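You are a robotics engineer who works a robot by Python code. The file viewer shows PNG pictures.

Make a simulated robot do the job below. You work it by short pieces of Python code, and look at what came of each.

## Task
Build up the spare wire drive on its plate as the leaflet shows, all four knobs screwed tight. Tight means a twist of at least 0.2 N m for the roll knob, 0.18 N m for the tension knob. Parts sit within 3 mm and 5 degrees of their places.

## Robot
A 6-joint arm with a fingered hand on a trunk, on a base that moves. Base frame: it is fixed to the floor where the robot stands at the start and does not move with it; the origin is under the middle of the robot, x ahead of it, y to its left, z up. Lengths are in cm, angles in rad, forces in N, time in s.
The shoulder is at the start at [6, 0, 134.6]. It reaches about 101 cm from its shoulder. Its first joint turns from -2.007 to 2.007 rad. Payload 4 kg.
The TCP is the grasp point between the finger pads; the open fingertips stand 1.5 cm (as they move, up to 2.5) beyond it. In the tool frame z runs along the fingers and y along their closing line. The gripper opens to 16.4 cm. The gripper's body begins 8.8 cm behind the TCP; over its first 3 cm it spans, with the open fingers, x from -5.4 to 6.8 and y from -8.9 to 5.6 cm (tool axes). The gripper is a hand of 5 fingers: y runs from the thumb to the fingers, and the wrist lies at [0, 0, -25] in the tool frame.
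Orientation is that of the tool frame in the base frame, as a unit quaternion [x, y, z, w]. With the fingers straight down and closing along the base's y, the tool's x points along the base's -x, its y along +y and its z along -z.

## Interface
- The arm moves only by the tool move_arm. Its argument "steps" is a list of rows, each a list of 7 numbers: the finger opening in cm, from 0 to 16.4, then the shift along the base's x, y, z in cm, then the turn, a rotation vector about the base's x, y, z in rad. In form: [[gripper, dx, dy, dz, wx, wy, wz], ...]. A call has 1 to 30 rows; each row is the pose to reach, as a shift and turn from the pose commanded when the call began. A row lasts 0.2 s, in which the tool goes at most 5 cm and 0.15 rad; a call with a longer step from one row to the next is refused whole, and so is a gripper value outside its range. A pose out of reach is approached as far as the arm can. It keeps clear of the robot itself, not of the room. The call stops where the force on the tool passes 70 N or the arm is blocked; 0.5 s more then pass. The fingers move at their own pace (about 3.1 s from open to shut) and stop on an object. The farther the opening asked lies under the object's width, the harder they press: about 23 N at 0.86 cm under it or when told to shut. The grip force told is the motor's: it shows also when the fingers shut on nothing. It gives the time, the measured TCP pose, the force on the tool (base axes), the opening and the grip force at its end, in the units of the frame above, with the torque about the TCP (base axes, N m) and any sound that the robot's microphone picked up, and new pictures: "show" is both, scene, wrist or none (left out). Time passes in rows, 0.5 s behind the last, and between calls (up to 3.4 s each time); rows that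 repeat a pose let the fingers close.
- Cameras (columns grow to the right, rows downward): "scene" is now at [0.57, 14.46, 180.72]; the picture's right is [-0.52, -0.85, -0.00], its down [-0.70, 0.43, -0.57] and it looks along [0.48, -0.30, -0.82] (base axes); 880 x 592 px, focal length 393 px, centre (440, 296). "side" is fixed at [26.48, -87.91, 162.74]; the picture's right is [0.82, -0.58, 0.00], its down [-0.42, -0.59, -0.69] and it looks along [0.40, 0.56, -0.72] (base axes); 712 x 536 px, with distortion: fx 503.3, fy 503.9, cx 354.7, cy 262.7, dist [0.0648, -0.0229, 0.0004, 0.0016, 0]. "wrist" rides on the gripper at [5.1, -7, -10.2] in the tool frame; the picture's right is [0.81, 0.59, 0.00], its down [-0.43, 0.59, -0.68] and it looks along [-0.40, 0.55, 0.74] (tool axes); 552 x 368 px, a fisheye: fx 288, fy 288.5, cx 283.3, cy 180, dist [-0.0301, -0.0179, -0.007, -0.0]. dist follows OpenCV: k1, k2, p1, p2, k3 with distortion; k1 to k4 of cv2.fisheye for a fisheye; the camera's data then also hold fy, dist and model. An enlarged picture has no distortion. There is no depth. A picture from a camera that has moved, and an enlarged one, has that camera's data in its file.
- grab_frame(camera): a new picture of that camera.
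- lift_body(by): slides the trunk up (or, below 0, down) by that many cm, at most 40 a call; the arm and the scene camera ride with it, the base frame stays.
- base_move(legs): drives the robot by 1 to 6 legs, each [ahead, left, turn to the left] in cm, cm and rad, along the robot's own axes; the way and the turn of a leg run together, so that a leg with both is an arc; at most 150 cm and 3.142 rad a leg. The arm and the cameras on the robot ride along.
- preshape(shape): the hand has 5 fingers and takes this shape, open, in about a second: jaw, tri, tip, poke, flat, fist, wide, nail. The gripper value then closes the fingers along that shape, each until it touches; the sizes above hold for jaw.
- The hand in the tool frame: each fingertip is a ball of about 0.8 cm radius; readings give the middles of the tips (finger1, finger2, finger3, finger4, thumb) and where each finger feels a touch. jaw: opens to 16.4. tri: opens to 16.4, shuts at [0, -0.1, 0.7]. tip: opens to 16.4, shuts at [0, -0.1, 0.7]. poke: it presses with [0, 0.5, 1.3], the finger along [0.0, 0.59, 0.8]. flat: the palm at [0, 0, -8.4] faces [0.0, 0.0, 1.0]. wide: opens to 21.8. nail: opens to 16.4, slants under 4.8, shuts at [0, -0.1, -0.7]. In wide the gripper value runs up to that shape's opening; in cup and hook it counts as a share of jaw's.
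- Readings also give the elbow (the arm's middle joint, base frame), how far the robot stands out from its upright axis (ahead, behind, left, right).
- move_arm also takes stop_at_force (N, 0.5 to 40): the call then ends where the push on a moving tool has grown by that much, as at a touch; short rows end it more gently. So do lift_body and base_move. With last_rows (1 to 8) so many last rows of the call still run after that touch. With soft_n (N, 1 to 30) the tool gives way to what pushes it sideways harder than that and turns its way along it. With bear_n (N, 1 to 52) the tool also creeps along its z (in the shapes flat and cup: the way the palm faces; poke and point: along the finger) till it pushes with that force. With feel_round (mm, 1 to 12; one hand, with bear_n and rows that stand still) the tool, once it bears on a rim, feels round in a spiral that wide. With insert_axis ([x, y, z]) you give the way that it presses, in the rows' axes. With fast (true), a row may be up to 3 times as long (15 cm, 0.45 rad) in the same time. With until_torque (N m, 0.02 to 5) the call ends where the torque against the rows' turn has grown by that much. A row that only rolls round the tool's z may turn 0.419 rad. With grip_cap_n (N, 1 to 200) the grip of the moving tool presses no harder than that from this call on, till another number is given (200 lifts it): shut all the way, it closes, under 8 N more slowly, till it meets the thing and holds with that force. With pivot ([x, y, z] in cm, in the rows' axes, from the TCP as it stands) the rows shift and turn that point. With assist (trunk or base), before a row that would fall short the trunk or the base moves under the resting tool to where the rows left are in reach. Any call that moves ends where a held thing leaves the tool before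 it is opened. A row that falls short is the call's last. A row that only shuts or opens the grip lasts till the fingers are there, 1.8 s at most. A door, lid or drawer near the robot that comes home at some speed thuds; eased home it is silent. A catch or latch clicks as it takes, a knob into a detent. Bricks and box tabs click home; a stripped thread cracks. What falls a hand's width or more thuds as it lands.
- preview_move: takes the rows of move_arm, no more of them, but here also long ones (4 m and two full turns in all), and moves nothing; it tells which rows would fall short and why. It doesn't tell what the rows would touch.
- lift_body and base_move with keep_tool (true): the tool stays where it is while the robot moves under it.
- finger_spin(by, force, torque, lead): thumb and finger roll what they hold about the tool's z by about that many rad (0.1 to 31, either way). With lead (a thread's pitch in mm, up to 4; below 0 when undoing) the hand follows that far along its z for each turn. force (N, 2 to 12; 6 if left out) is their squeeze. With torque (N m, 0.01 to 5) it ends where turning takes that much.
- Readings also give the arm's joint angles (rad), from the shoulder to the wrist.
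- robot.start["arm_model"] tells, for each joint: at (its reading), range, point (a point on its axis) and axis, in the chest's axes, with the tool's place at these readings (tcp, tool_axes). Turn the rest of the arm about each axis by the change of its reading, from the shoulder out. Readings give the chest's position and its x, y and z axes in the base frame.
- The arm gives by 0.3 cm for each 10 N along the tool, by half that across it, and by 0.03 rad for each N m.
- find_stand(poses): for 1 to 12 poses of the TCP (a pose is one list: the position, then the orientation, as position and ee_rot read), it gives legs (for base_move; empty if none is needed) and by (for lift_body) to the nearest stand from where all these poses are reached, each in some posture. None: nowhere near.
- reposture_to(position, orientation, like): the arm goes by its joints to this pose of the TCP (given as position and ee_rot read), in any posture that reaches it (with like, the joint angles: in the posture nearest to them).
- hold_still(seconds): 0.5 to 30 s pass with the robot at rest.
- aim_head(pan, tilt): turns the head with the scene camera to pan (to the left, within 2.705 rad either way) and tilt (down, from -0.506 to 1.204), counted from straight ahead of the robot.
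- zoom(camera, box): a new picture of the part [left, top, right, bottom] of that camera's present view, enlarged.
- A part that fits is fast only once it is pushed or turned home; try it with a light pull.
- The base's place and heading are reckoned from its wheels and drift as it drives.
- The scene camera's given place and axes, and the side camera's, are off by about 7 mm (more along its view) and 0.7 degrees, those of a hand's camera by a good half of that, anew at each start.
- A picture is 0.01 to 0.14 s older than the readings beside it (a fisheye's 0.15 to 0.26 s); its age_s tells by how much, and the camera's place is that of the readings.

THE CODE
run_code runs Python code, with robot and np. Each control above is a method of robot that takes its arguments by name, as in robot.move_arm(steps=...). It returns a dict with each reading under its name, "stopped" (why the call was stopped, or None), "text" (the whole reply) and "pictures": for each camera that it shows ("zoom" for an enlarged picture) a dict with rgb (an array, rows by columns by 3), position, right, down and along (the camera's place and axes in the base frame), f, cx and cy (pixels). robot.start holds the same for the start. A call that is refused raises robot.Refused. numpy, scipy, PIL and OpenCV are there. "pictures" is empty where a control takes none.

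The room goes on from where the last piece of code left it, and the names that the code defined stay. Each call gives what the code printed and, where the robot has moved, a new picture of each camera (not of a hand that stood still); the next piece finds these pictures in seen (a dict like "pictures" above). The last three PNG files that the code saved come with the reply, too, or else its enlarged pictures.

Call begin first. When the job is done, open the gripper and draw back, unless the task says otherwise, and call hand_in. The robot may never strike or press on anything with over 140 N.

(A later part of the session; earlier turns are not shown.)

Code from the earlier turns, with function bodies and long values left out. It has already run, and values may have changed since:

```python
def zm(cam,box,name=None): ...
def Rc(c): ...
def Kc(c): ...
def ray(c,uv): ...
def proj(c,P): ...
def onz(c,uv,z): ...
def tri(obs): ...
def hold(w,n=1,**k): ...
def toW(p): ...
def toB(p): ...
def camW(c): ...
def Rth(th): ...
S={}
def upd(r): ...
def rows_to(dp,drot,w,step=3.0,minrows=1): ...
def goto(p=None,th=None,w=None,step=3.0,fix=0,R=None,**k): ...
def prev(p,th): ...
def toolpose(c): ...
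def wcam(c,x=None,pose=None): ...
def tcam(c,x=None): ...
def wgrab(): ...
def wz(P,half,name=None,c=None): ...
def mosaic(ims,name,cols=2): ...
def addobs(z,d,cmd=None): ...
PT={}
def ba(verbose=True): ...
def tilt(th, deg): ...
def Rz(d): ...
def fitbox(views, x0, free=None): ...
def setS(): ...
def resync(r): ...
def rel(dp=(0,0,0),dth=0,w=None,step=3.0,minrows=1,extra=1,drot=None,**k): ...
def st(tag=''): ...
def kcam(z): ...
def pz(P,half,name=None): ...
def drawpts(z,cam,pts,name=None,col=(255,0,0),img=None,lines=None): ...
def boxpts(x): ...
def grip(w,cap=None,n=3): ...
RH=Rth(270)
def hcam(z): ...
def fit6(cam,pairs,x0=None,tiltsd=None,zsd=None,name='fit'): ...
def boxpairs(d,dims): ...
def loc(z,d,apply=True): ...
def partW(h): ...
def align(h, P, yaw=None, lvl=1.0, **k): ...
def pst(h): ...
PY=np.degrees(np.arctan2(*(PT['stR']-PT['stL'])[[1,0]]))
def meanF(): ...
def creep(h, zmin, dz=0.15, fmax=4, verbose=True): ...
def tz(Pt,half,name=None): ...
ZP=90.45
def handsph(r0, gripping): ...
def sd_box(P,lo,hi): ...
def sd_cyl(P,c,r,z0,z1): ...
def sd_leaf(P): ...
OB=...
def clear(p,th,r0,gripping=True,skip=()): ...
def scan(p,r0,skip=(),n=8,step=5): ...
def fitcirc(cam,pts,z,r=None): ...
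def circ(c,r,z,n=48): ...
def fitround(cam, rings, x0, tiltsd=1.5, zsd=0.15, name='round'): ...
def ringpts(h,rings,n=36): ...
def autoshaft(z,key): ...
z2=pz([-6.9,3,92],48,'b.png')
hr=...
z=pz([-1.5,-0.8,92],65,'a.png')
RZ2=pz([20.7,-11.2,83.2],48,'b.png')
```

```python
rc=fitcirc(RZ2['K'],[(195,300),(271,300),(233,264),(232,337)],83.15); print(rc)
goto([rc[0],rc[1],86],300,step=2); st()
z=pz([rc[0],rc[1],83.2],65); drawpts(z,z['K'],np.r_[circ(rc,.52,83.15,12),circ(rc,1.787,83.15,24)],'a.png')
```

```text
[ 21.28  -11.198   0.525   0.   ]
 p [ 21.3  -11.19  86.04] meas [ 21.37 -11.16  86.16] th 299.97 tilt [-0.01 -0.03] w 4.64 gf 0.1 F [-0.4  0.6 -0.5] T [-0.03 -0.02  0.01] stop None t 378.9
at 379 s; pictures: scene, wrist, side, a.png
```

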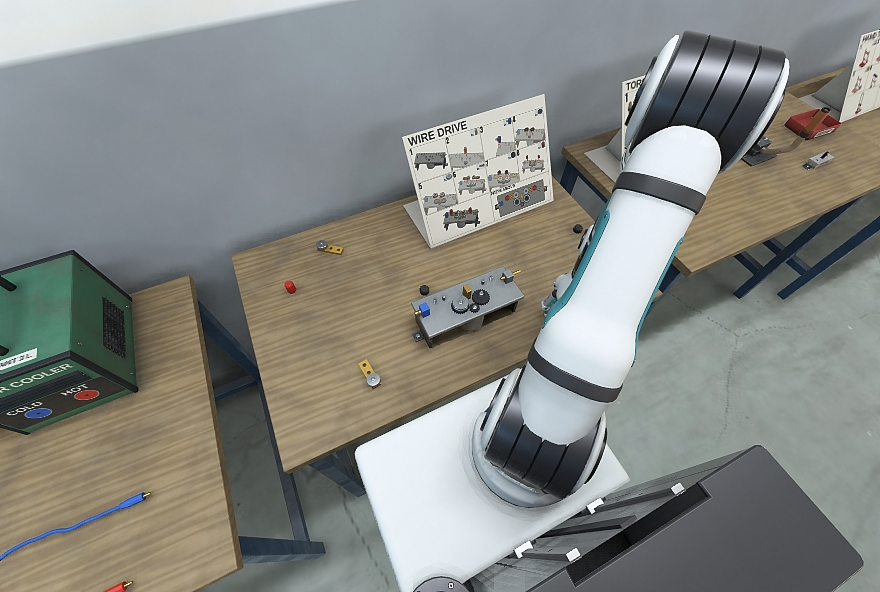

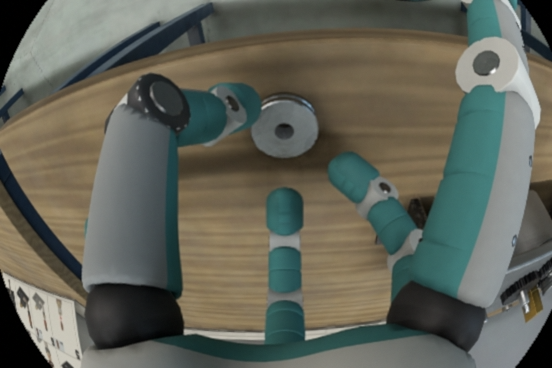

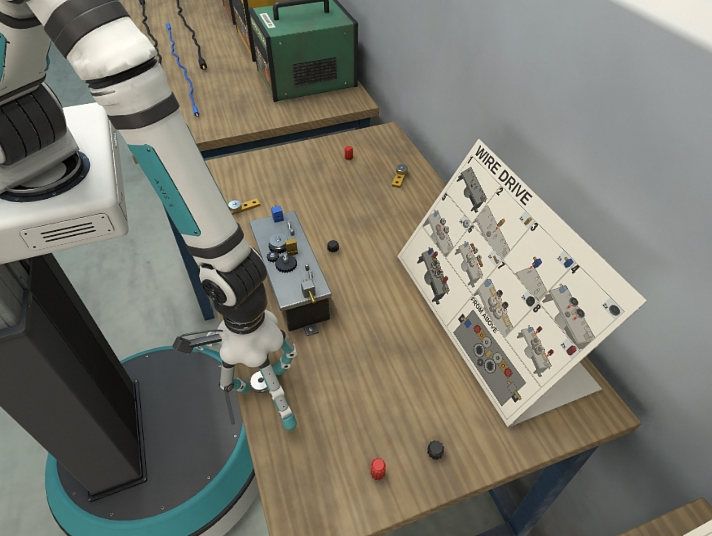

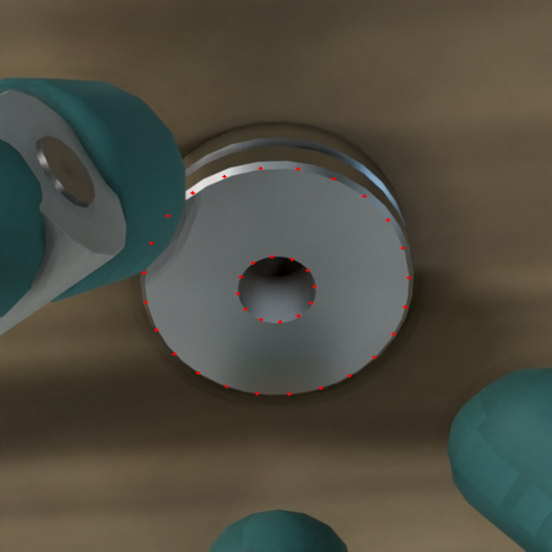

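```python
goto([rc[0],rc[1],83.9],300,step=1)
creep(None,83.0,dz=0.12,fmax=1.2); st()
grip(2.2,cap=12,n=6); st(); 
rel([0,0,0.7],step=0.3,extra=3); st()
rel([0,0,1.5],step=0.8); robot.hold_still(seconds=2); rel([0,0,0.5]); st()
assert S['w']>3.1 and 'touch' in S['r']
OB.pop('rollB')
for th in (246,249,252,255): print(th,clear([*PT['shR'][:2],92.75],th,2.65,skip=['body','gR']))
goto([None,None,99],step=2); goto([PT['shR'][0],PT['shR'][1],99],252,step=2); goto([None,None,96],step=1.5); st()
z0=tz([0,0,1.0],52,'a.png')
z=tz([0,0,4],85,'b.png')
print({k:proj(z['K'],v).round().astype(int).tolist() for k,v in PT.items()})
```

```text
z 83.82 meas [ 21.25 -11.05  83.98] F [-0.  -0.1 -0.3] T [-0.   -0.02  0.  ] w 4.64  
z 83.70 meas [ 21.26 -11.17  83.68] F [-0.2 -0.3 -0. ] T [ 0.01 -0.02  0.02] w 4.64  
z 83.58 meas [ 21.3  -10.99  83.62] F [-0.2  0.1  0.4] T [0.02 0.01 0.02] w 4.64  
z 83.48 meas [ 21.29 -11.01  83.6 ] F [-0.6  0.6  1.4] T [0.05 0.05 0.01] w 4.67  
 p [ 21.26 -11.11  83.48] meas [ 21.29 -11.01  83.6 ] th 299.94 tilt [-0.02 -0.05] w 4.67 gf 0.1 F [0.2 0.5 1.6] T [0.05 0.05 0.01] stop None t 384.2 {'mean force': [-0.6, 0.6, 1.4], 'touch': [None, [1.7, 2.48, 1.61], None, None, None]}
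 p [ 21.26 -11.11  83.48] meas [ 21.41 -10.99  83.45] th 299.94 tilt [-0.02 -0.05] w 3.67 gf 11.9 F [-0.6  0.6  1.3] T [ 0.07 -0.02  0.  ] stop None t 386.2 {'mean force': [-0.1, 0.6, 1.8], 'touch': [None, [1.01, 1.46, 0.49], [-1.21, 1.39, 0.81], None, [0.02, -1.76, 0.49]]}
 p [ 21.28 -11.11  84.18] meas [ 21.42 -11.13  84.16] th 299.93 tilt [-0.02 -0.06] w 3.6 gf 11.6 F [-0.1 -0.  -0.2] T [-0.03 -0.02 -0.02] stop None t 387.6 {'mean force': [-0.2, 0.1, -0.8], 'touch': [None, [1.02, 1.34, 0.52], [-1.14, 1.43, 0.67], None, [0.03, -1.81, 0.53]]}
 p [ 21.29 -11.1   86.17] meas [ 21.33 -11.07  86.11] th 299.92 tilt [-0.03 -0.07] w 3.55 gf 11.7 F [-0.9  1.3 -0.8] T [ 0.02 -0.01  0.01] stop None t 391.3 {'touch': [None, [1.02, 1.45, 0.53], [-1.25, 1.39, 0.65], None, [0.03, -1.84, 0.47]]}
246 [(0.11, 'blue'), (0.15, 'pinion')]
249 [(0.14, 'blue'), (0.21, 'pinion')]
252 [(0.19, 'mid'), (0.29, 'pinion')]
255 [(0.01, 'mid'), (0.37, 'pinion')]
 p [ 3.16 -0.46 95.98] meas [ 3.19 -0.38 95.92] th 252.01 tilt [ 0.04 -0.  ] w 3.54 gf 12.3 F [ 0.3 -0.1 -1.4] T [-0.01  0.04  0.  ] stop None t 397.6 {'touch': [None, [1.03, 1.4, 0.58], [-1.09, 1.37, 0.65], None, [-0.01, -1.82, 0.46]]}
{'hex': [273, 118], 'mB': [453, 248], 'mF': [415, 219], 'shL': [487, 86], 'shR': [273, 336], 'bB': [1072, -402], 'bF': [1037, -475], 'pvL': [731, 57], 'pvR': [330, 448], 'stL': [881, -65], 'stR': [273, 517]}
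at 399 s; pictures: scene, wrist, side, a.png, b.png
```

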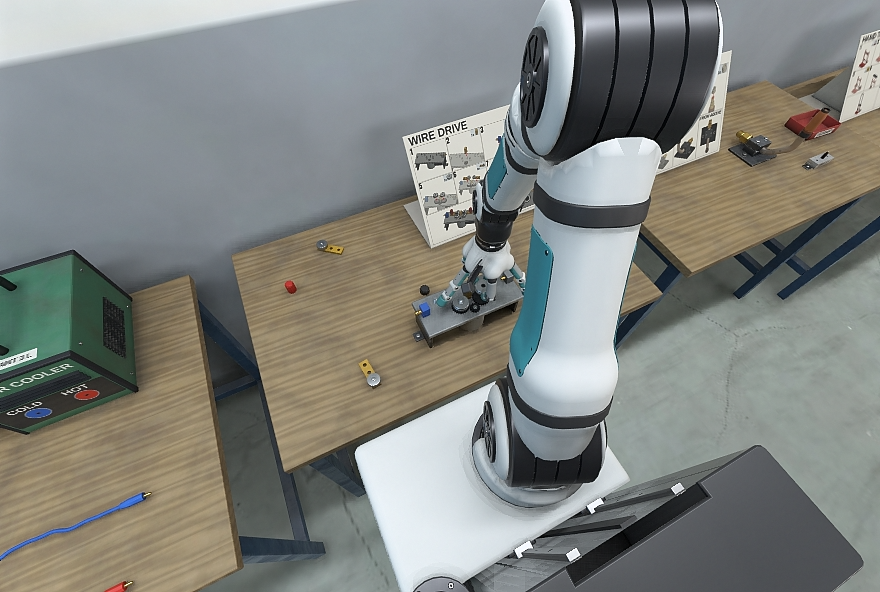

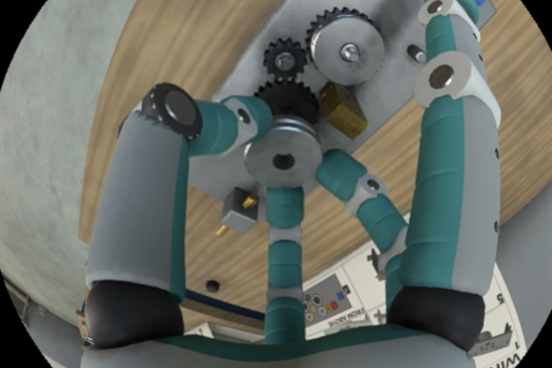

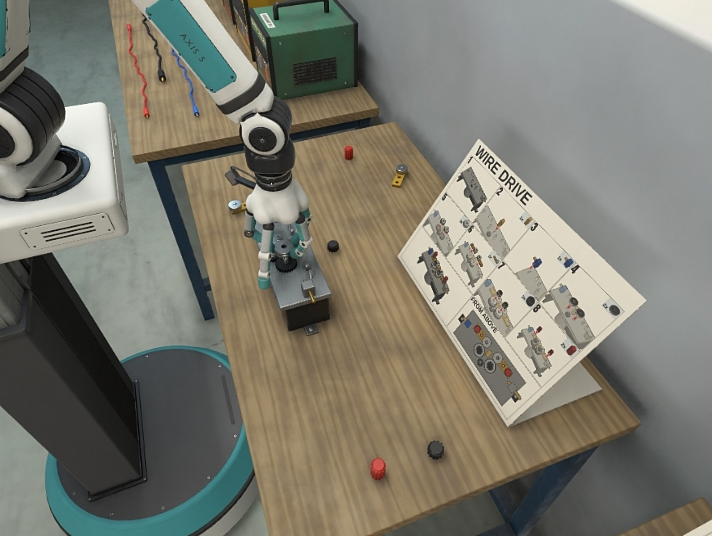

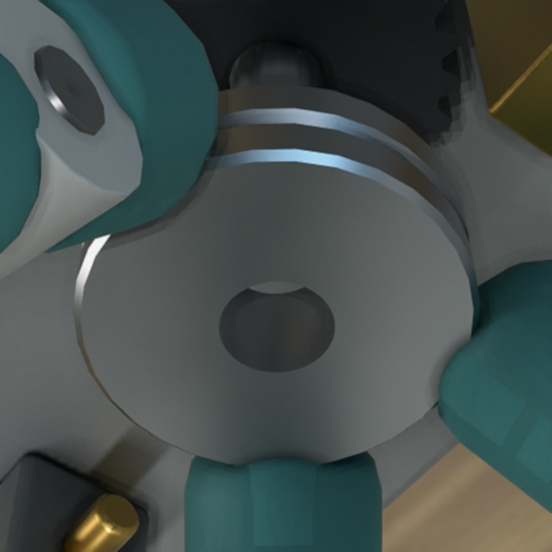

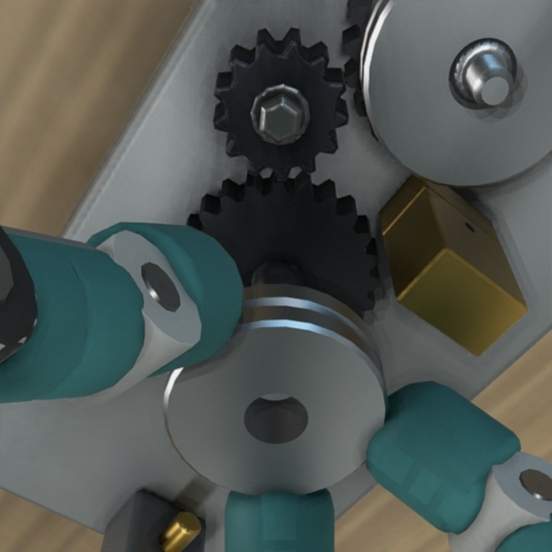

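```python
loc(z,dict(hex=(280,123),shL=(495,91)))
hr=fitround(hcam(z0),[(0.522,1.2,[(219,327),(335,327),(277,282),(277,373)]),(0.522,0,[(277,294)]),(1.787,1.2,[(82,312),(472,312),(280,161),(140,425),(415,424)]),(1.85,0.06,[(280,85)])],[0,0,-1.52,0,0,0],tiltsd=2.0,zsd=0.06); pst(hr)
align(hr,[PT['shR'][0],PT['shR'][1],93.5],lvl=0.8,step=0.7); pst(hr)
creep(hr,92.55,dz=0.32,fmax=2.5)
z=tz([0,0,1],48); drawpts(z,hcam(z),ringpts(hr,[(0.52,1.2),(1.787,1.2)]),'a.png'); print(proj(z['K'],PT['shR'])); pst(hr); st()
```

```text
loc dp [ 0.028 -0.123 -0.068] deg [-0.011  0.004  0.003] rms 0.31
round [ 0.013  0.033 -1.548 -0.018 -0.092] sd [0.02  0.024 0.032 0.546 0.631] res [ 0.08  0.09  0.09  0.11 -0.03 -0.1  -0.1  -0.02 -0.01 -0.01  0.01]
part at [ 3.216 -0.56  94.363] yaw -17.99 lean [-0.121  0.058]
part at [ 3.167 -0.521 93.502] yaw -17.99 lean [-0.034  0.013]
z 93.18 meas [ 3.24 -0.54 94.68] F [-0.1  0.2 -0.7] T [ 0.01 -0.02  0.03] w 3.63  
z 92.87 meas [ 3.23 -0.48 94.52] F [-0.1  0.1 -1. ] T [-0.07  0.02 -0.01] w 3.63  
z 92.55 meas [ 3.17 -0.35 94.12] F [ 0.3  0.2 -0.8] T [0.01 0.   0.  ] w 3.62  
[275.577 294.706]
part at [ 3.179 -0.505 92.551] yaw -17.99 lean [-0.068  0.019]
 p [ 3.16 -0.53 94.1 ] meas [ 3.17 -0.35 94.12] th 252.01 tilt [-0.01  0.03] w 3.62 gf 12.0 F [ 0.1  0.9 -2. ] T [0.01 0.   0.  ] stop None t 402.1 {'mean force': [0.3, 0.2, -0.8], 'touch': [None, [1.04, 1.42, 0.6], [-1.24, 1.4, 0.5], None, [0.07, -1.76, 0.52]]}
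at 403 s; pictures: scene, wrist, side, a.png
```

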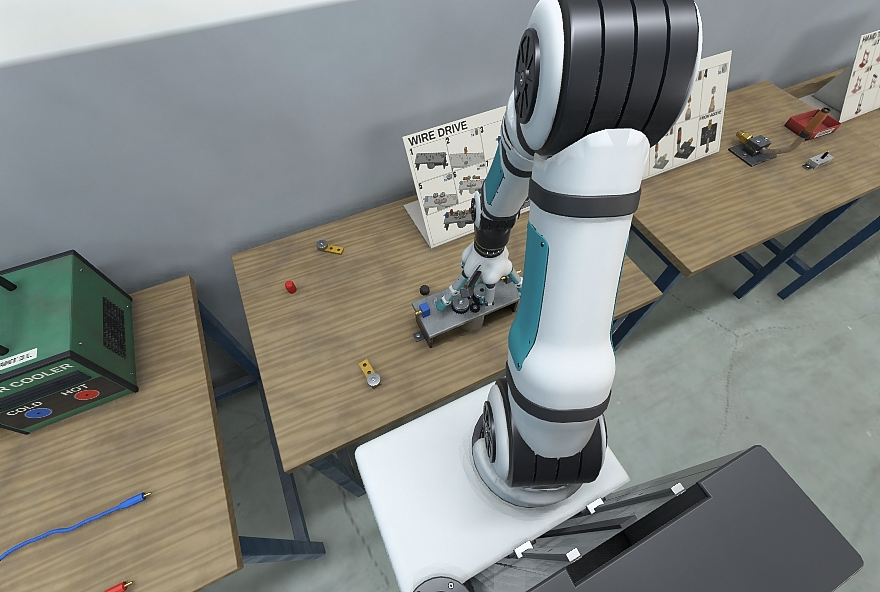

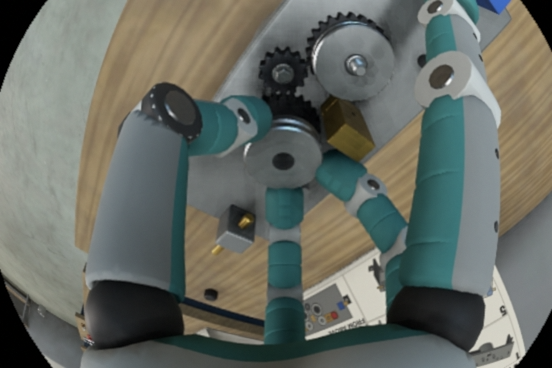

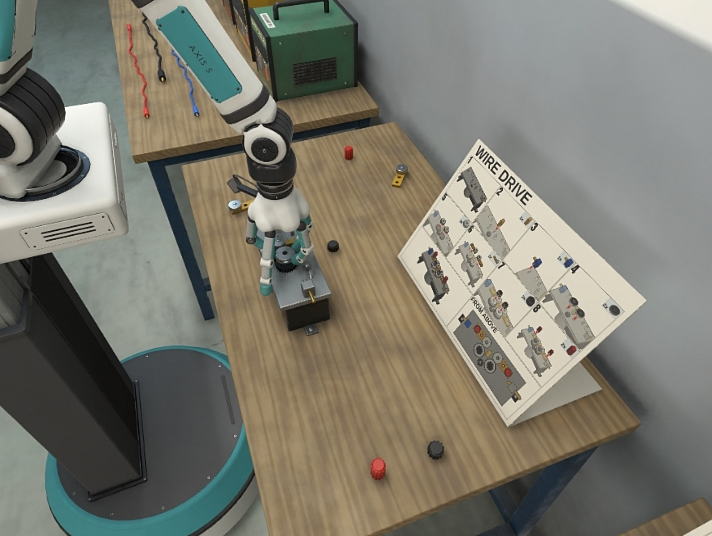

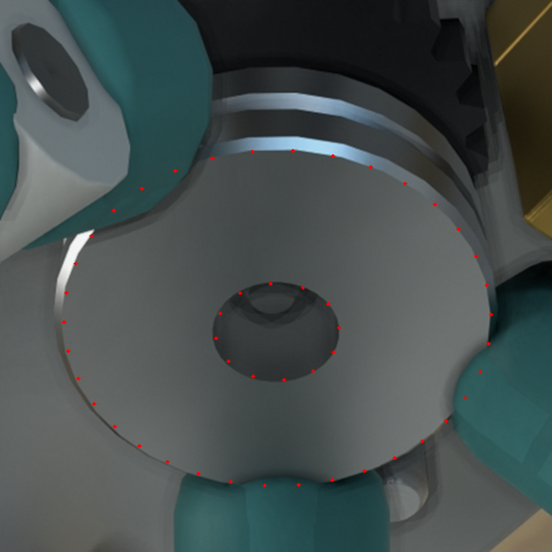

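```python
loc(z,dict(shR=(274,295)))
align(hr,[PT['shR'][0],PT['shR'][1],None],lvl=0); 
creep(hr,90.9,dz=0.15,fmax=2.5); st()
z=tz([0,0,1],60); drawpts(z,z['K'],[PT['shR']],'a.png')
```

```text
loc dp [-0.009  0.01  -0.002] deg [0. 0. 0.] rms 0.01
z 92.40 meas [ 3.34 -0.47 93.98] F [ 0.2  0.1 -0.8] T [-0.04 -0.02 -0.03] w 3.62  
z 92.25 meas [ 3.12 -0.47 93.79] F [ 0.4  0.2 -0.6] T [-0.01 -0.02  0.05] w 3.58  
z 92.11 meas [ 3.21 -0.51 93.74] F [-0.2  0.1 -0.4] T [-0.03 -0.01  0.01] w 3.57  
z 91.96 meas [ 3.12 -0.66 93.58] F [-0.  -0.1 -0.9] T [ 0.01 -0.02 -0.02] w 3.57  
z 91.82 meas [ 3.19 -0.51 93.52] F [-0.1 -0.1 -0.8] T [0.01 0.03 0.  ] w 3.54  
z 91.68 meas [ 3.12 -0.62 93.3 ] F [ 0.3  0.6 -0.8] T [-0.03  0.   -0.01] w 3.54  
z 91.53 meas [ 3.14 -0.52 93.12] F [ 0.7  0.6 -0.6] T [-0.01 -0.01  0.  ] w 3.54  
z 91.38 meas [ 3.16 -0.53 92.9 ] F [ 0.6  0.7 -0.8] T [-0.01 -0.    0.01] w 3.54  
z 91.24 meas [ 3.23 -0.55 92.84] F [ 0.7  0.3 -0.2] T [0.05 0.   0.01] w 3.57  
z 91.10 meas [ 3.21 -0.51 92.8 ] F [-0.3 -0.5  1.4] T [-0.01 -0.03  0.  ] w 3.59  
z 90.95 meas [ 3.17 -0.52 92.75] F [0.2 0.4 3.9] T [0.01 0.03 0.01] w 3.59  
 p [ 3.16 -0.54 92.5 ] meas [ 3.17 -0.52 92.75] th 252.01 tilt [ 0.1  -0.01] w 3.59 gf 12.3 F [-0.2  0.5  4.2] T [0.01 0.03 0.01] stop None t 413.0 {'mean force': [0.2, 0.4, 3.9], 'touch': [None, [1.01, 1.36, 0.55], [-1.18, 1.3, 0.46], None, [-0.03, -1.82, 0.5]]}
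at 414 s; pictures: scene, wrist, side, a.png
```

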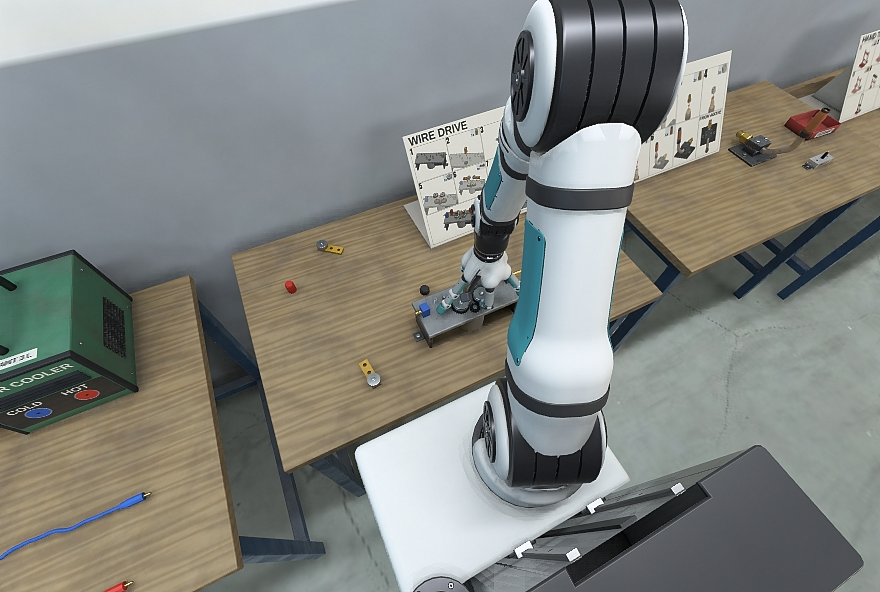

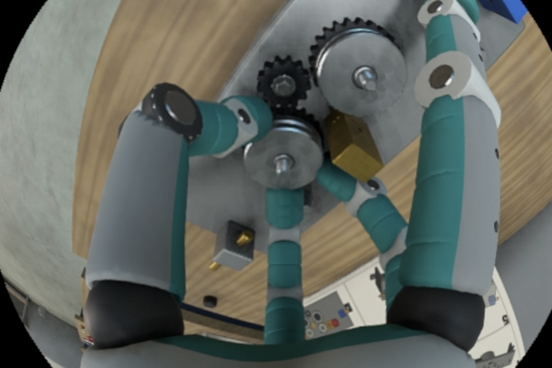

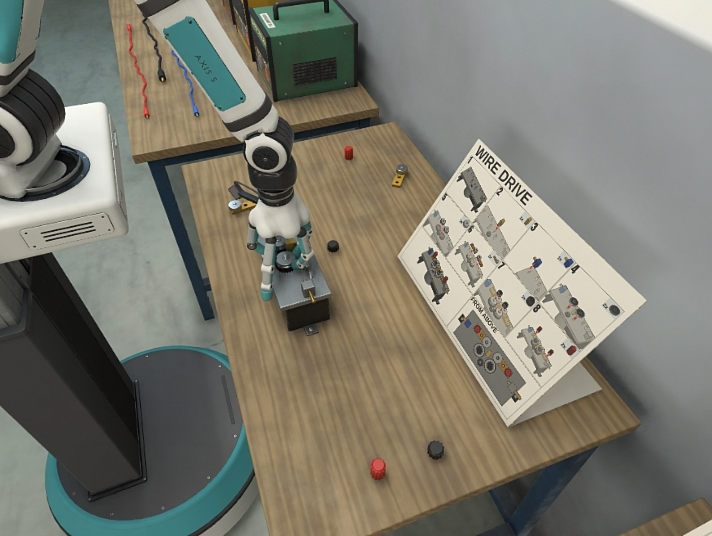

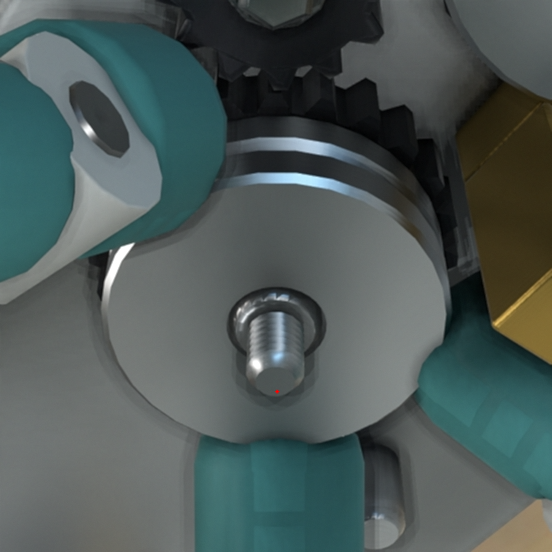

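```python
rel([0,0,0.12],extra=2)
grip(4.3); st()
rel([0,0,3.5],step=0.8); st(); rel([0,0,4],w=6)
OB['rR']=('c',PT['shR'],1.85,ZP,ZP+2.0)
goto([0.5,-1,101],300)
z=pz([0.5,-0.3,92],70,'a.png')
goto([-26,-4,101],300); goto([None,None,95]); st(); print(S['r']['joint angles'])
AZ1=pz([-26,-3.5,83],62,'b.png')
goto(None,220); AZ2=pz([-26,-3.5,83],62,'c.png'); st()
```

```text
p [ 3.16 -0.54 92.62] meas [ 3.12 -0.53 92.66] th 252.01 tilt [ 0.1  -0.01] w 4.28 gf 0.1 F [-0.3  0.3  0.2] T [-0.02  0.   -0.02] stop None t 416.5 {'mean force': [-0.0, 0.3, 0.7]}
 p [ 3.16 -0.54 96.12] meas [ 3.15 -0.55 96.16] th 252.01 tilt [ 0.11 -0.01] w 4.28 gf 0.2 F [ 0.6 -0.4 -0.4] T [0.02 0.04 0.02] stop None t 418.2 
 p [-25.98  -4.02  95.03] meas [-26.04  -4.04  95.1 ] th 300.00 tilt [ 0. -0.] w 5.8 gf 0.1 F [ 0.5 -0.4  0.2] T [0.01 0.01 0.  ] stop None t 425.2 
[-0.433, 0.267, 0.0, 2.417, 0.003, 0.456, -0.099]
 p [-26.03  -4.02  95.02] meas [-26.16  -4.03  94.98] th 219.99 tilt [-0.07 -0.  ] w 5.8 gf 0.0 F [ 0.2  0.4 -1. ] T [-0.03 -0.01  0.02] stop None t 428.2
at 429 s; pictures: scene, wrist, side, a.png, b.png, c.png
```

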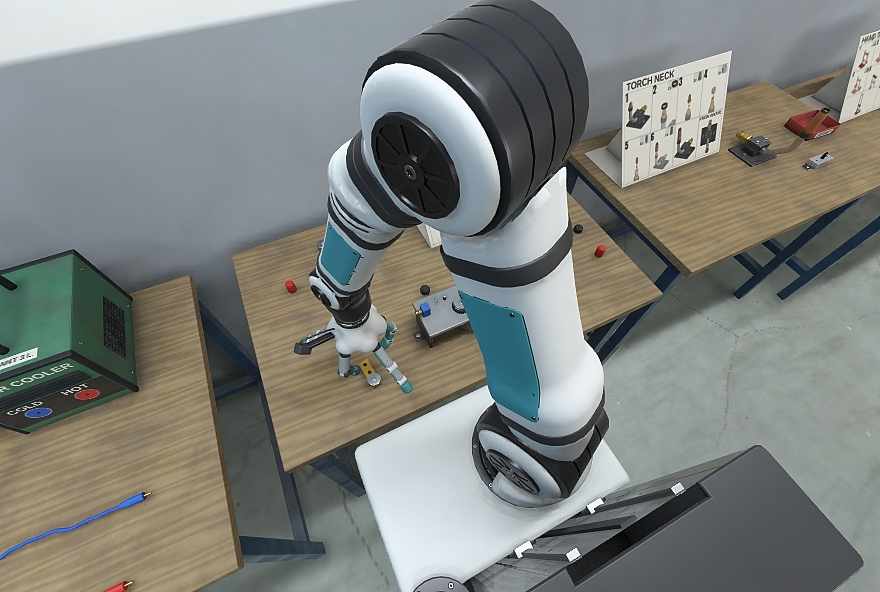

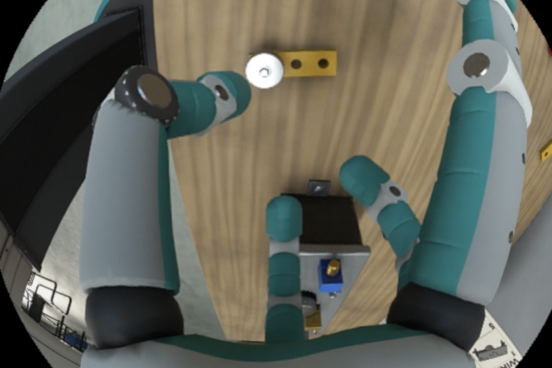

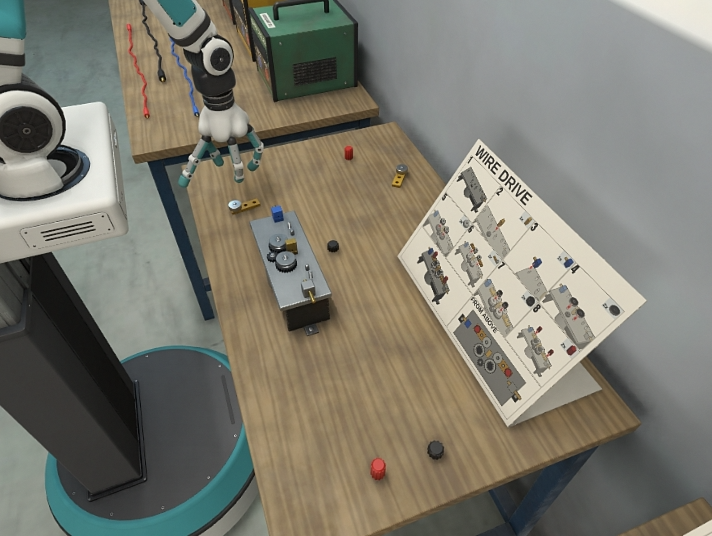

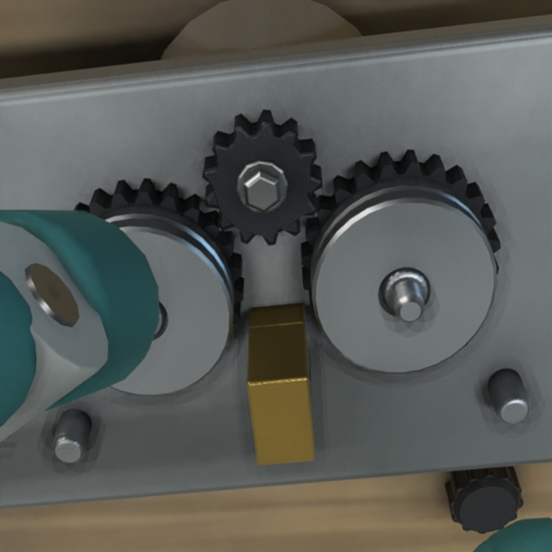

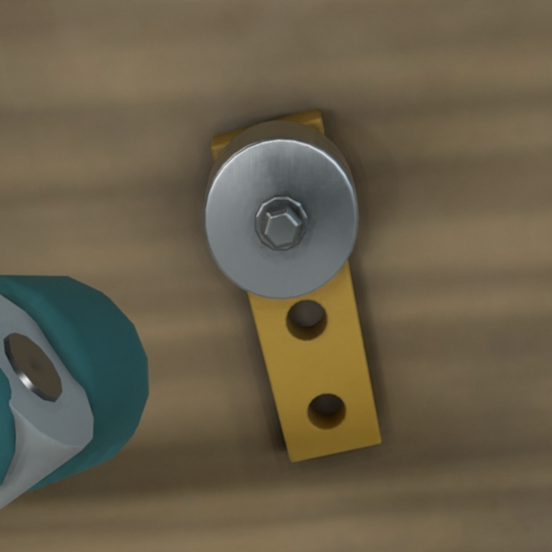

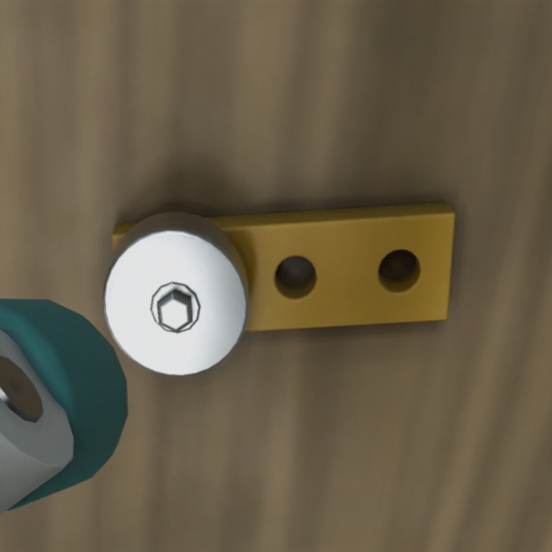

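```python
A={}
for k,(a,b) in dict(hex=((282,229),(175,314)),h1=((307,320),(296,277)),h2=((326,411),(399,271)),cA=((381,443),(454,212)),cB=((291,462),(447,320))).items():
    A[k],e=tri([(AZ1['K'],a),(AZ2['K'],b)]); print(k,A[k],e)
for zz in (83.9,84.1,84.3): print(zz,fitcirc(AZ1['K'],[(207,218),(357,218),(282,140),(282,297)],zz),fitcirc(AZ2['K'],[(105,302),(247,302),(178,231),(175,374)],zz))
print(fitcirc(AZ2['K'],[(275,277),(317,277),(296,256),(296,299)],A['h1'][2]),fitcirc(AZ2['K'],[(378,271),(421,271),(399,249),(399,293)],A['h1'][2]))
for zz in(82.0,82.1,82.2): print(onz(AZ2['K'],(453,204),zz))
print(np.linalg.norm((A['h1']-A['h2'])[:2]),np.linalg.norm((A['h1']-A['hex'])[:2]),np.linalg.norm((A['cA']-A['cB'])[:2]),np.linalg.norm(((A['cA']+A['cB'])/2-A['h2'])[:2]))
print(onz(AZ1['K'],(212,147),A['h1'][2]),onz(AZ1['K'],(321,121),A['h1'][2]))
```

```text
hex [-26.342  -5.521  84.315] [0.02, 0.02]
h1 [-26.651  -3.03   82.653] [0.02, 0.02]
h2 [-26.91   -0.852  82.653] [0.01, 0.01]
cA [-28.149   0.078  82.692] [0.0, 0.0]
cB [-25.974   0.351  82.713] [0.02, 0.02]
83.9 [-26.359  -5.527   1.449   0.001] [-26.334  -5.505   1.457   0.   ]
84.1 [-26.364  -5.591   1.436   0.001] [-26.41   -5.496   1.444   0.   ]
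84.3 [-26.369  -5.655   1.422   0.001] [-26.486  -5.487   1.43    0.   ]
[-26.622  -3.018   0.448   0.001] [-26.899  -0.835   0.457   0.   ]
[-28.112   0.168  82.   ]
[-28.139   0.147  82.1  ]
[-28.166   0.127  82.2  ]
2.193422243896768 2.510378339986461 2.192181589223701 1.0770360943130066
[-25.108  -6.679  82.653] [-27.265  -6.902  82.653]
at 429 s; pictures: none, as the robot has not moved
```

```python
ZP=90.42
dL=(PT['pvL']-PT['stL'])[:2]; dL/=np.linalg.norm(dL); dR=(PT['pvR']-PT['stR'])[:2]; dR/=np.linalg.norm(dR)
rollL=PT['pvL'][:2]+2.51*np.array([np.cos(np.radians(PY)),np.sin(np.radians(PY))]); rollR=PT['pvR'][:2]-2.51*np.array([np.cos(np.radians(PY)),np.sin(np.radians(PY))])
print(rollL,rollR,np.linalg.norm((PT['pvL']-PT['stL'])[:2]),np.linalg.norm((PT['pvR']-PT['stR'])[:2]))
for dz in (0,0.35,0.6):
    print('L by roller, gap',dz); scan([*rollL,ZP+dz+2.15],2.2,['body'],n=4,step=3)
OB['aL']=('c',rollL,1.45,ZP,ZP+1.9)
for dz in (0,0.35,0.6):
    print('R by roller, gap',dz); scan([*rollR,ZP+dz+2.15],2.2,['body'],n=4,step=3)
for u in (6.2,6.7,7.2):
    print('R bar',u,clear([u,2.9,ZP+1.7],90,2.1,skip=['body']),clear([u,2.9,ZP+1.7],270,2.1,skip=['body']))
OB.pop('aL')
for u in (-5.3,-5.8,-6.3):
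    print('L bar',u,clear([u,3,ZP+1.7],90,2.1,skip=['body']),clear([u,3,ZP+1.7],270,2.1,skip=['body']))
```

```text
[-2.238  2.98 ] [3.19  2.936] 2.192117883759472 2.2326276590495655
L by roller, gap 0
   222 [(-0.12, 'rL'), (0.01, 'mid')]
   366 [(-0.12, 'rL'), (0.01, 'mid')]
   219 [(-0.17, 'mid'), (0.01, 'rL')]
   363 [(-0.17, 'mid'), (0.01, 'rL')]
L by roller, gap 0.35
   222 [(-0.09, 'rL'), (0.01, 'mid')]
   366 [(-0.09, 'rL'), (0.01, 'mid')]
   219 [(-0.15, 'mid'), (0.03, 'rL')]
   363 [(-0.15, 'mid'), (0.03, 'rL')]
L by roller, gap 0.6
   222 [(-0.08, 'rL'), (0.02, 'mid')]
   366 [(-0.08, 'rL'), (0.02, 'mid')]
   219 [(-0.14, 'mid'), (0.04, 'rL')]
   363 [(-0.14, 'mid'), (0.04, 'rL')]
R by roller, gap 0
   174 [(-0.09, 'rR'), (-0.04, 'mid')]
   318 [(-0.09, 'rR'), (-0.04, 'mid')]
   171 [(-0.21, 'rR'), (-0.01, 'pvR')]
   177 [(-0.21, 'mid'), (0.04, 'rR')]
R by roller, gap 0.35
   174 [(-0.06, 'rR'), (-0.03, 'mid')]
   318 [(-0.06, 'rR'), (-0.03, 'mid')]
   171 [(-0.18, 'rR'), (0.11, 'mid')]
   315 [(-0.18, 'rR'), (0.11, 'mid')]
R by roller, gap 0.6
   174 [(-0.05, 'rR'), (-0.03, 'mid')]
   318 [(-0.05, 'rR'), (-0.03, 'mid')]
   171 [(-0.16, 'rR'), (0.11, 'mid')]
   315 [(-0.16, 'rR'), (0.11, 'mid')]
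R bar 6.2 [(-0.81, 'rR'), (-0.31, 'gR')] [(-1.78, 'rL'), (-0.78, 'shL')]
R bar 6.7 [(-0.48, 'rR'), (0.01, 'gR')] [(-1.78, 'rL'), (-0.86, 'shL')]
R bar 7.2 [(-0.41, 'tube'), (-0.14, 'rR')] [(-1.78, 'rL'), (-0.91, 'shLt')]
L bar -5.3 [(-0.8, 'rL'), (-0.27, 'gL')] [(-1.78, 'rR'), (-0.65, 'shR')]
L bar -5.8 [(-0.44, 'rL'), (0.04, 'gL')] [(-1.78, 'rR'), (-0.73, 'shR')]
L bar -6.3 [(-0.12, 'rL'), (0.28, 'blue')] [(-1.78, 'rR'), (-0.81, 'shR')]
at 429 s; pictures: none, as the robot has not moved
```

```python
bd=A['h2']-A['hex']; bdir=np.degrees(np.arctan2(bd[1],bd[0])); print(bdir)
ac=np.array([-26.35,-5.52])
goto([ac[0],ac[1],95],bdir+43.5,w=4.0); goto([None,None,87],step=2); st(); print(S['r']['joint angles'])
z=pz([ac[0],ac[1]+1,83.5],75); drawpts(z,z['K'],np.r_[circ(ac,1.45,83.95,24),[A['h1'],A['h2'],A['cA'],A['cB'],A['hex']]],'a.png')
```

```text
96.93185122546771
 p [-26.33  -5.49  87.01] meas [-26.36  -5.42  87.04] th 140.38 tilt [ 0.03 -0.01] w 3.92 gf 0.0 F [-0.7  0.1 -0.5] T [ 0.03  0.04 -0.03] stop None t 432.6 
[-0.461, 0.504, 0.0, 2.412, 0.0, 0.225, 2.717]
at 433 s; pictures: scene, wrist, side, a.png
```

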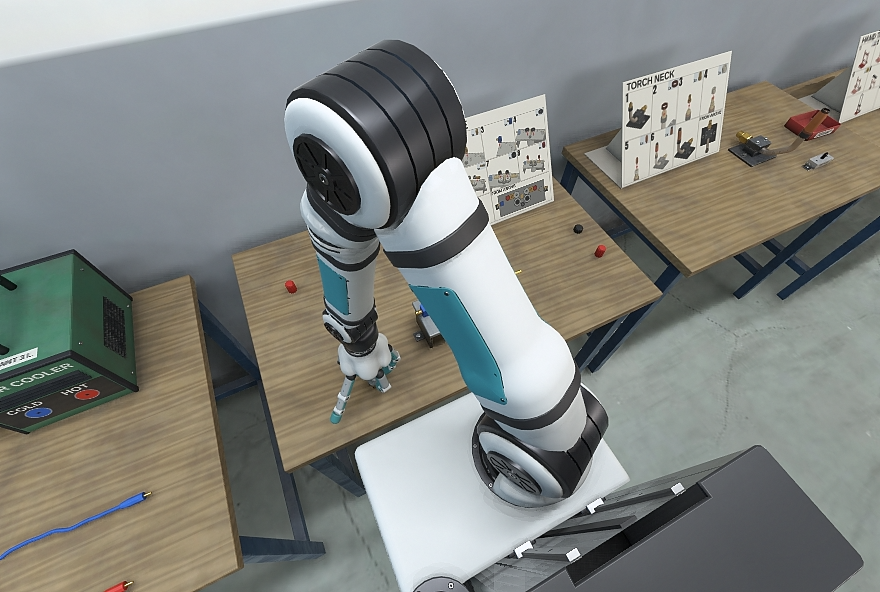

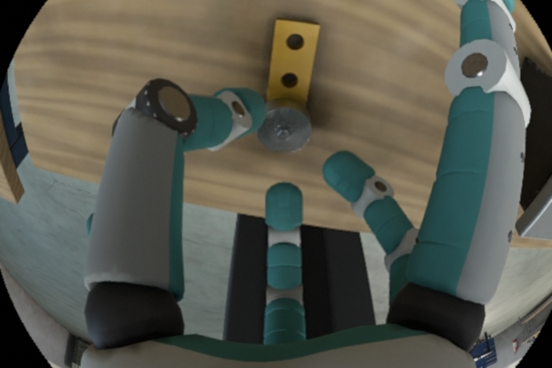

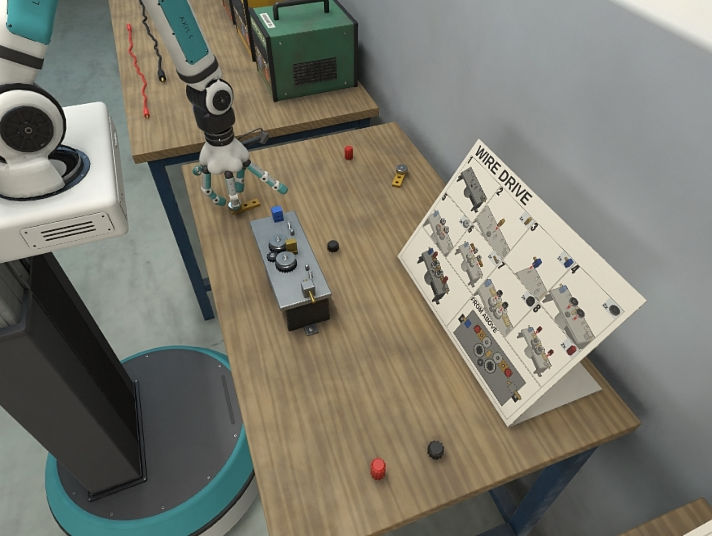

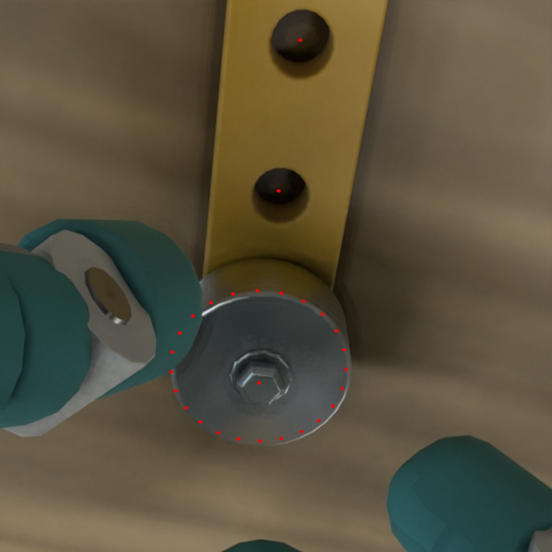

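```python
goto([ac[0]+0.0,ac[1]-0.05,84.25],None,step=1,stop_at_force=4); st()
grip(3.3); grip(1.5,cap=14,n=6); st()
rel([0,0,0.7],step=0.3,extra=3); st()
rel([0,0,1.5],step=0.8); robot.hold_still(seconds=2); rel([0,0,0.5]); st()
z0=tz(RH.T@np.array([-1.5,-1.4,-1.2]),85,'a.png'); zm('side',[195,165,275,235],'b.png')
```

```text
p [-26.37  -5.54  84.28] meas [-26.46  -5.44  84.39] th 140.39 tilt [ 0.02 -0.  ] w 3.92 gf 0.1 F [-0.5 -0.5 -0.8] T [0.02 0.01 0.02] stop None t 434.8 
 p [-26.37  -5.54  84.28] meas [-26.46  -5.43  84.38] th 140.39 tilt [ 0.02 -0.  ] w 2.71 gf 9.5 F [-0.1 -0.8 -0.1] T [ 0.01 -0.02  0.01] stop None t 438.2 {'mean force': [0.2, -0.1, 0.3], 'touch': [None, [0.86, 1.12, 0.7], [-0.76, 1.18, 0.63], None, [-0.02, -1.51, 0.67]]}
 p [-26.39  -5.56  84.96] meas [-26.46  -5.61  84.9 ] th 140.39 tilt [ 0.04 -0.01] w 2.63 gf 13.8 F [ 0.3 -0.2 -1. ] T [ 0.03 -0.    0.  ] stop None t 439.8 {'mean force': [-0.0, -0.2, -1.1], 'touch': [None, [0.8, 1.22, 0.66], [-0.8, 1.03, 0.58], None, [0.0, -1.47, 0.63]]}
 p [-26.4   -5.57  86.94] meas [-26.44  -5.58  86.87] th 140.40 tilt [ 0.06 -0.01] w 2.66 gf 14.2 F [ 0.1  0.1 -0.9] T [-0.02 -0.01  0.01] stop None t 443.2 {'touch': [None, [0.87, 1.18, 0.56], [-0.79, 1.05, 0.57], None, [0.05, -1.45, 0.59]]}
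at 444 s; pictures: scene, wrist, side, a.png, b.png
```

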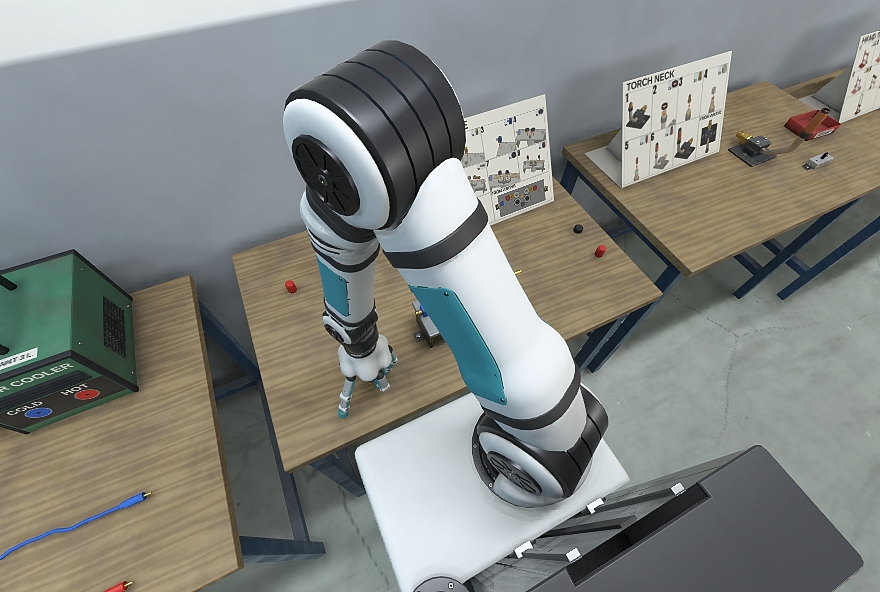

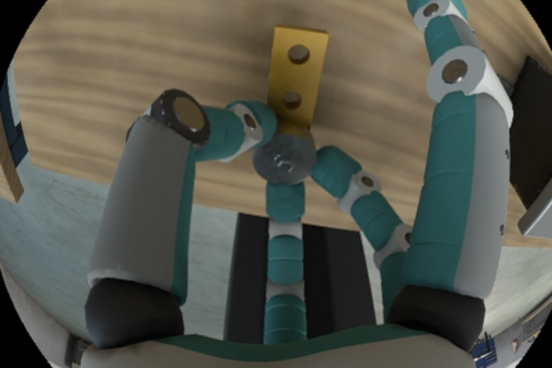

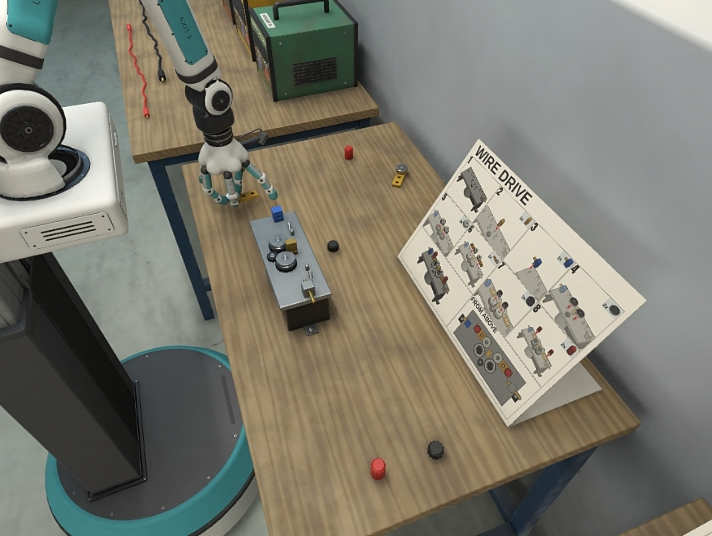

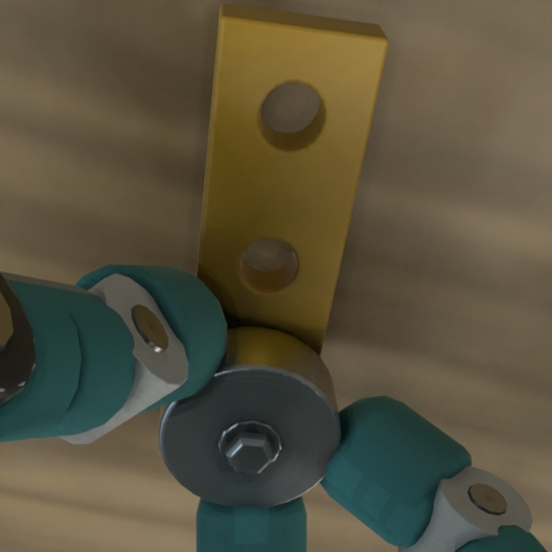

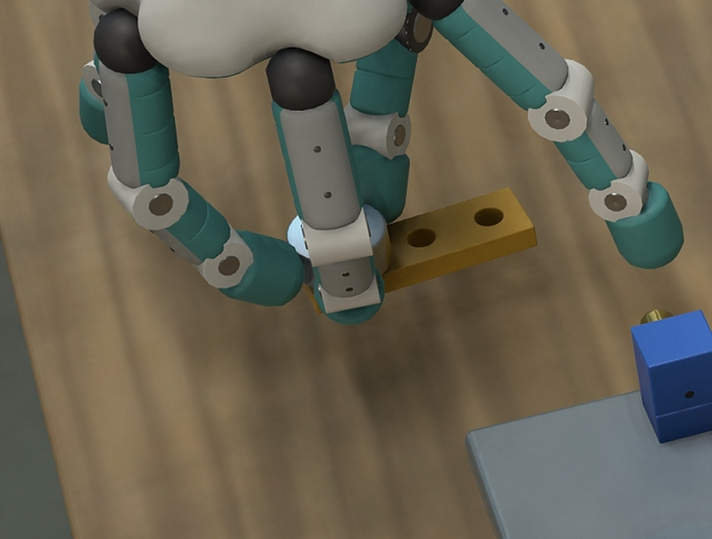

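```python
AM=dict(h2=(0,0,.6),h1=(2.2,0,.6),hex=(4.71,0,2.25),tp=(-1.09,1.1,.6),tm=(-1.09,-1.1,.6),bp=(-1.09,1.1,0),bm=(-1.09,-1.1,0),rt=(4.71,0,1.9))
def fitarm(z,d,x0,**k): return fit6(hcam(z),[(AM[a],b) for a,b in d.items()],x0,**k)
ha=fitarm(z0,dict(h2=(292,116),h1=(269,265),hex=(248,456),tp=(387,39),tm=(219,15),bp=(380,25),bm=(222,5)),[-3.2,-3.4,-2.2,0,0,46.5],tiltsd=3,zsd=0.3)
goto([None,None,100],step=2); goto([rollL[0],rollL[1],100],223,step=2); st()
align(ha,[PT['stL'][0],PT['stL'][1],94.3],PY,lvl=0.8,step=1); pst(ha); st()
z=tz(RH.T@np.array([-1.5,-1.4,-1.2]),85,'a.png'); zm('side',[245,195,335,270],'b.png')
print({k:proj(z['K'],v).round().astype(int).tolist() for k,v in PT.items()})
```

```text
fit [-3.313 -3.467 -2.158  0.92  -0.409 46.872] sd [0.01  0.015 0.041 0.812 0.707 0.273] rms 1.11
 p [ -2.28   3.   100.03] meas [ -2.33   3.02 100.07] th 223.10 tilt [-0.04 -0.13] w 2.67 gf 14.0 F [ 0.1  0.1 -1.3] T [ 0.   -0.01 -0.01] stop None t 449.0 {'touch': [None, [0.87, 1.18, 0.65], [-0.77, 1.2, 0.6], None, [-0.02, -1.52, 0.57]]}
part at [-6.931  3.004 94.294] yaw -0.44 lean [-0.245 -0.149]
 p [-2.11  2.93 96.39] meas [-2.09  2.9  96.39] th 222.70 tilt [-0.71 -0.17] w 2.67 gf 13.9 F [-0.2 -0.6 -0.5] T [0.01 0.01 0.01] stop None t 450.3 {'touch': [None, [0.81, 1.17, 0.69], [-0.82, 1.17, 0.66], None, [0.03, -1.53, 0.65]]}
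{'hex': [-5, 386], 'mB': [190, 398], 'mF': [146, 394], 'shL': [66, 327], 'shR': [73, 532], 'bB': [245, -227], 'bF': [174, -238], 'pvL': [266, 186], 'pvR': [214, 569], 'stL': [285, 64], 'stR': [206, 635]}
at 451 s; pictures: scene, wrist, side, a.png, b.png
```

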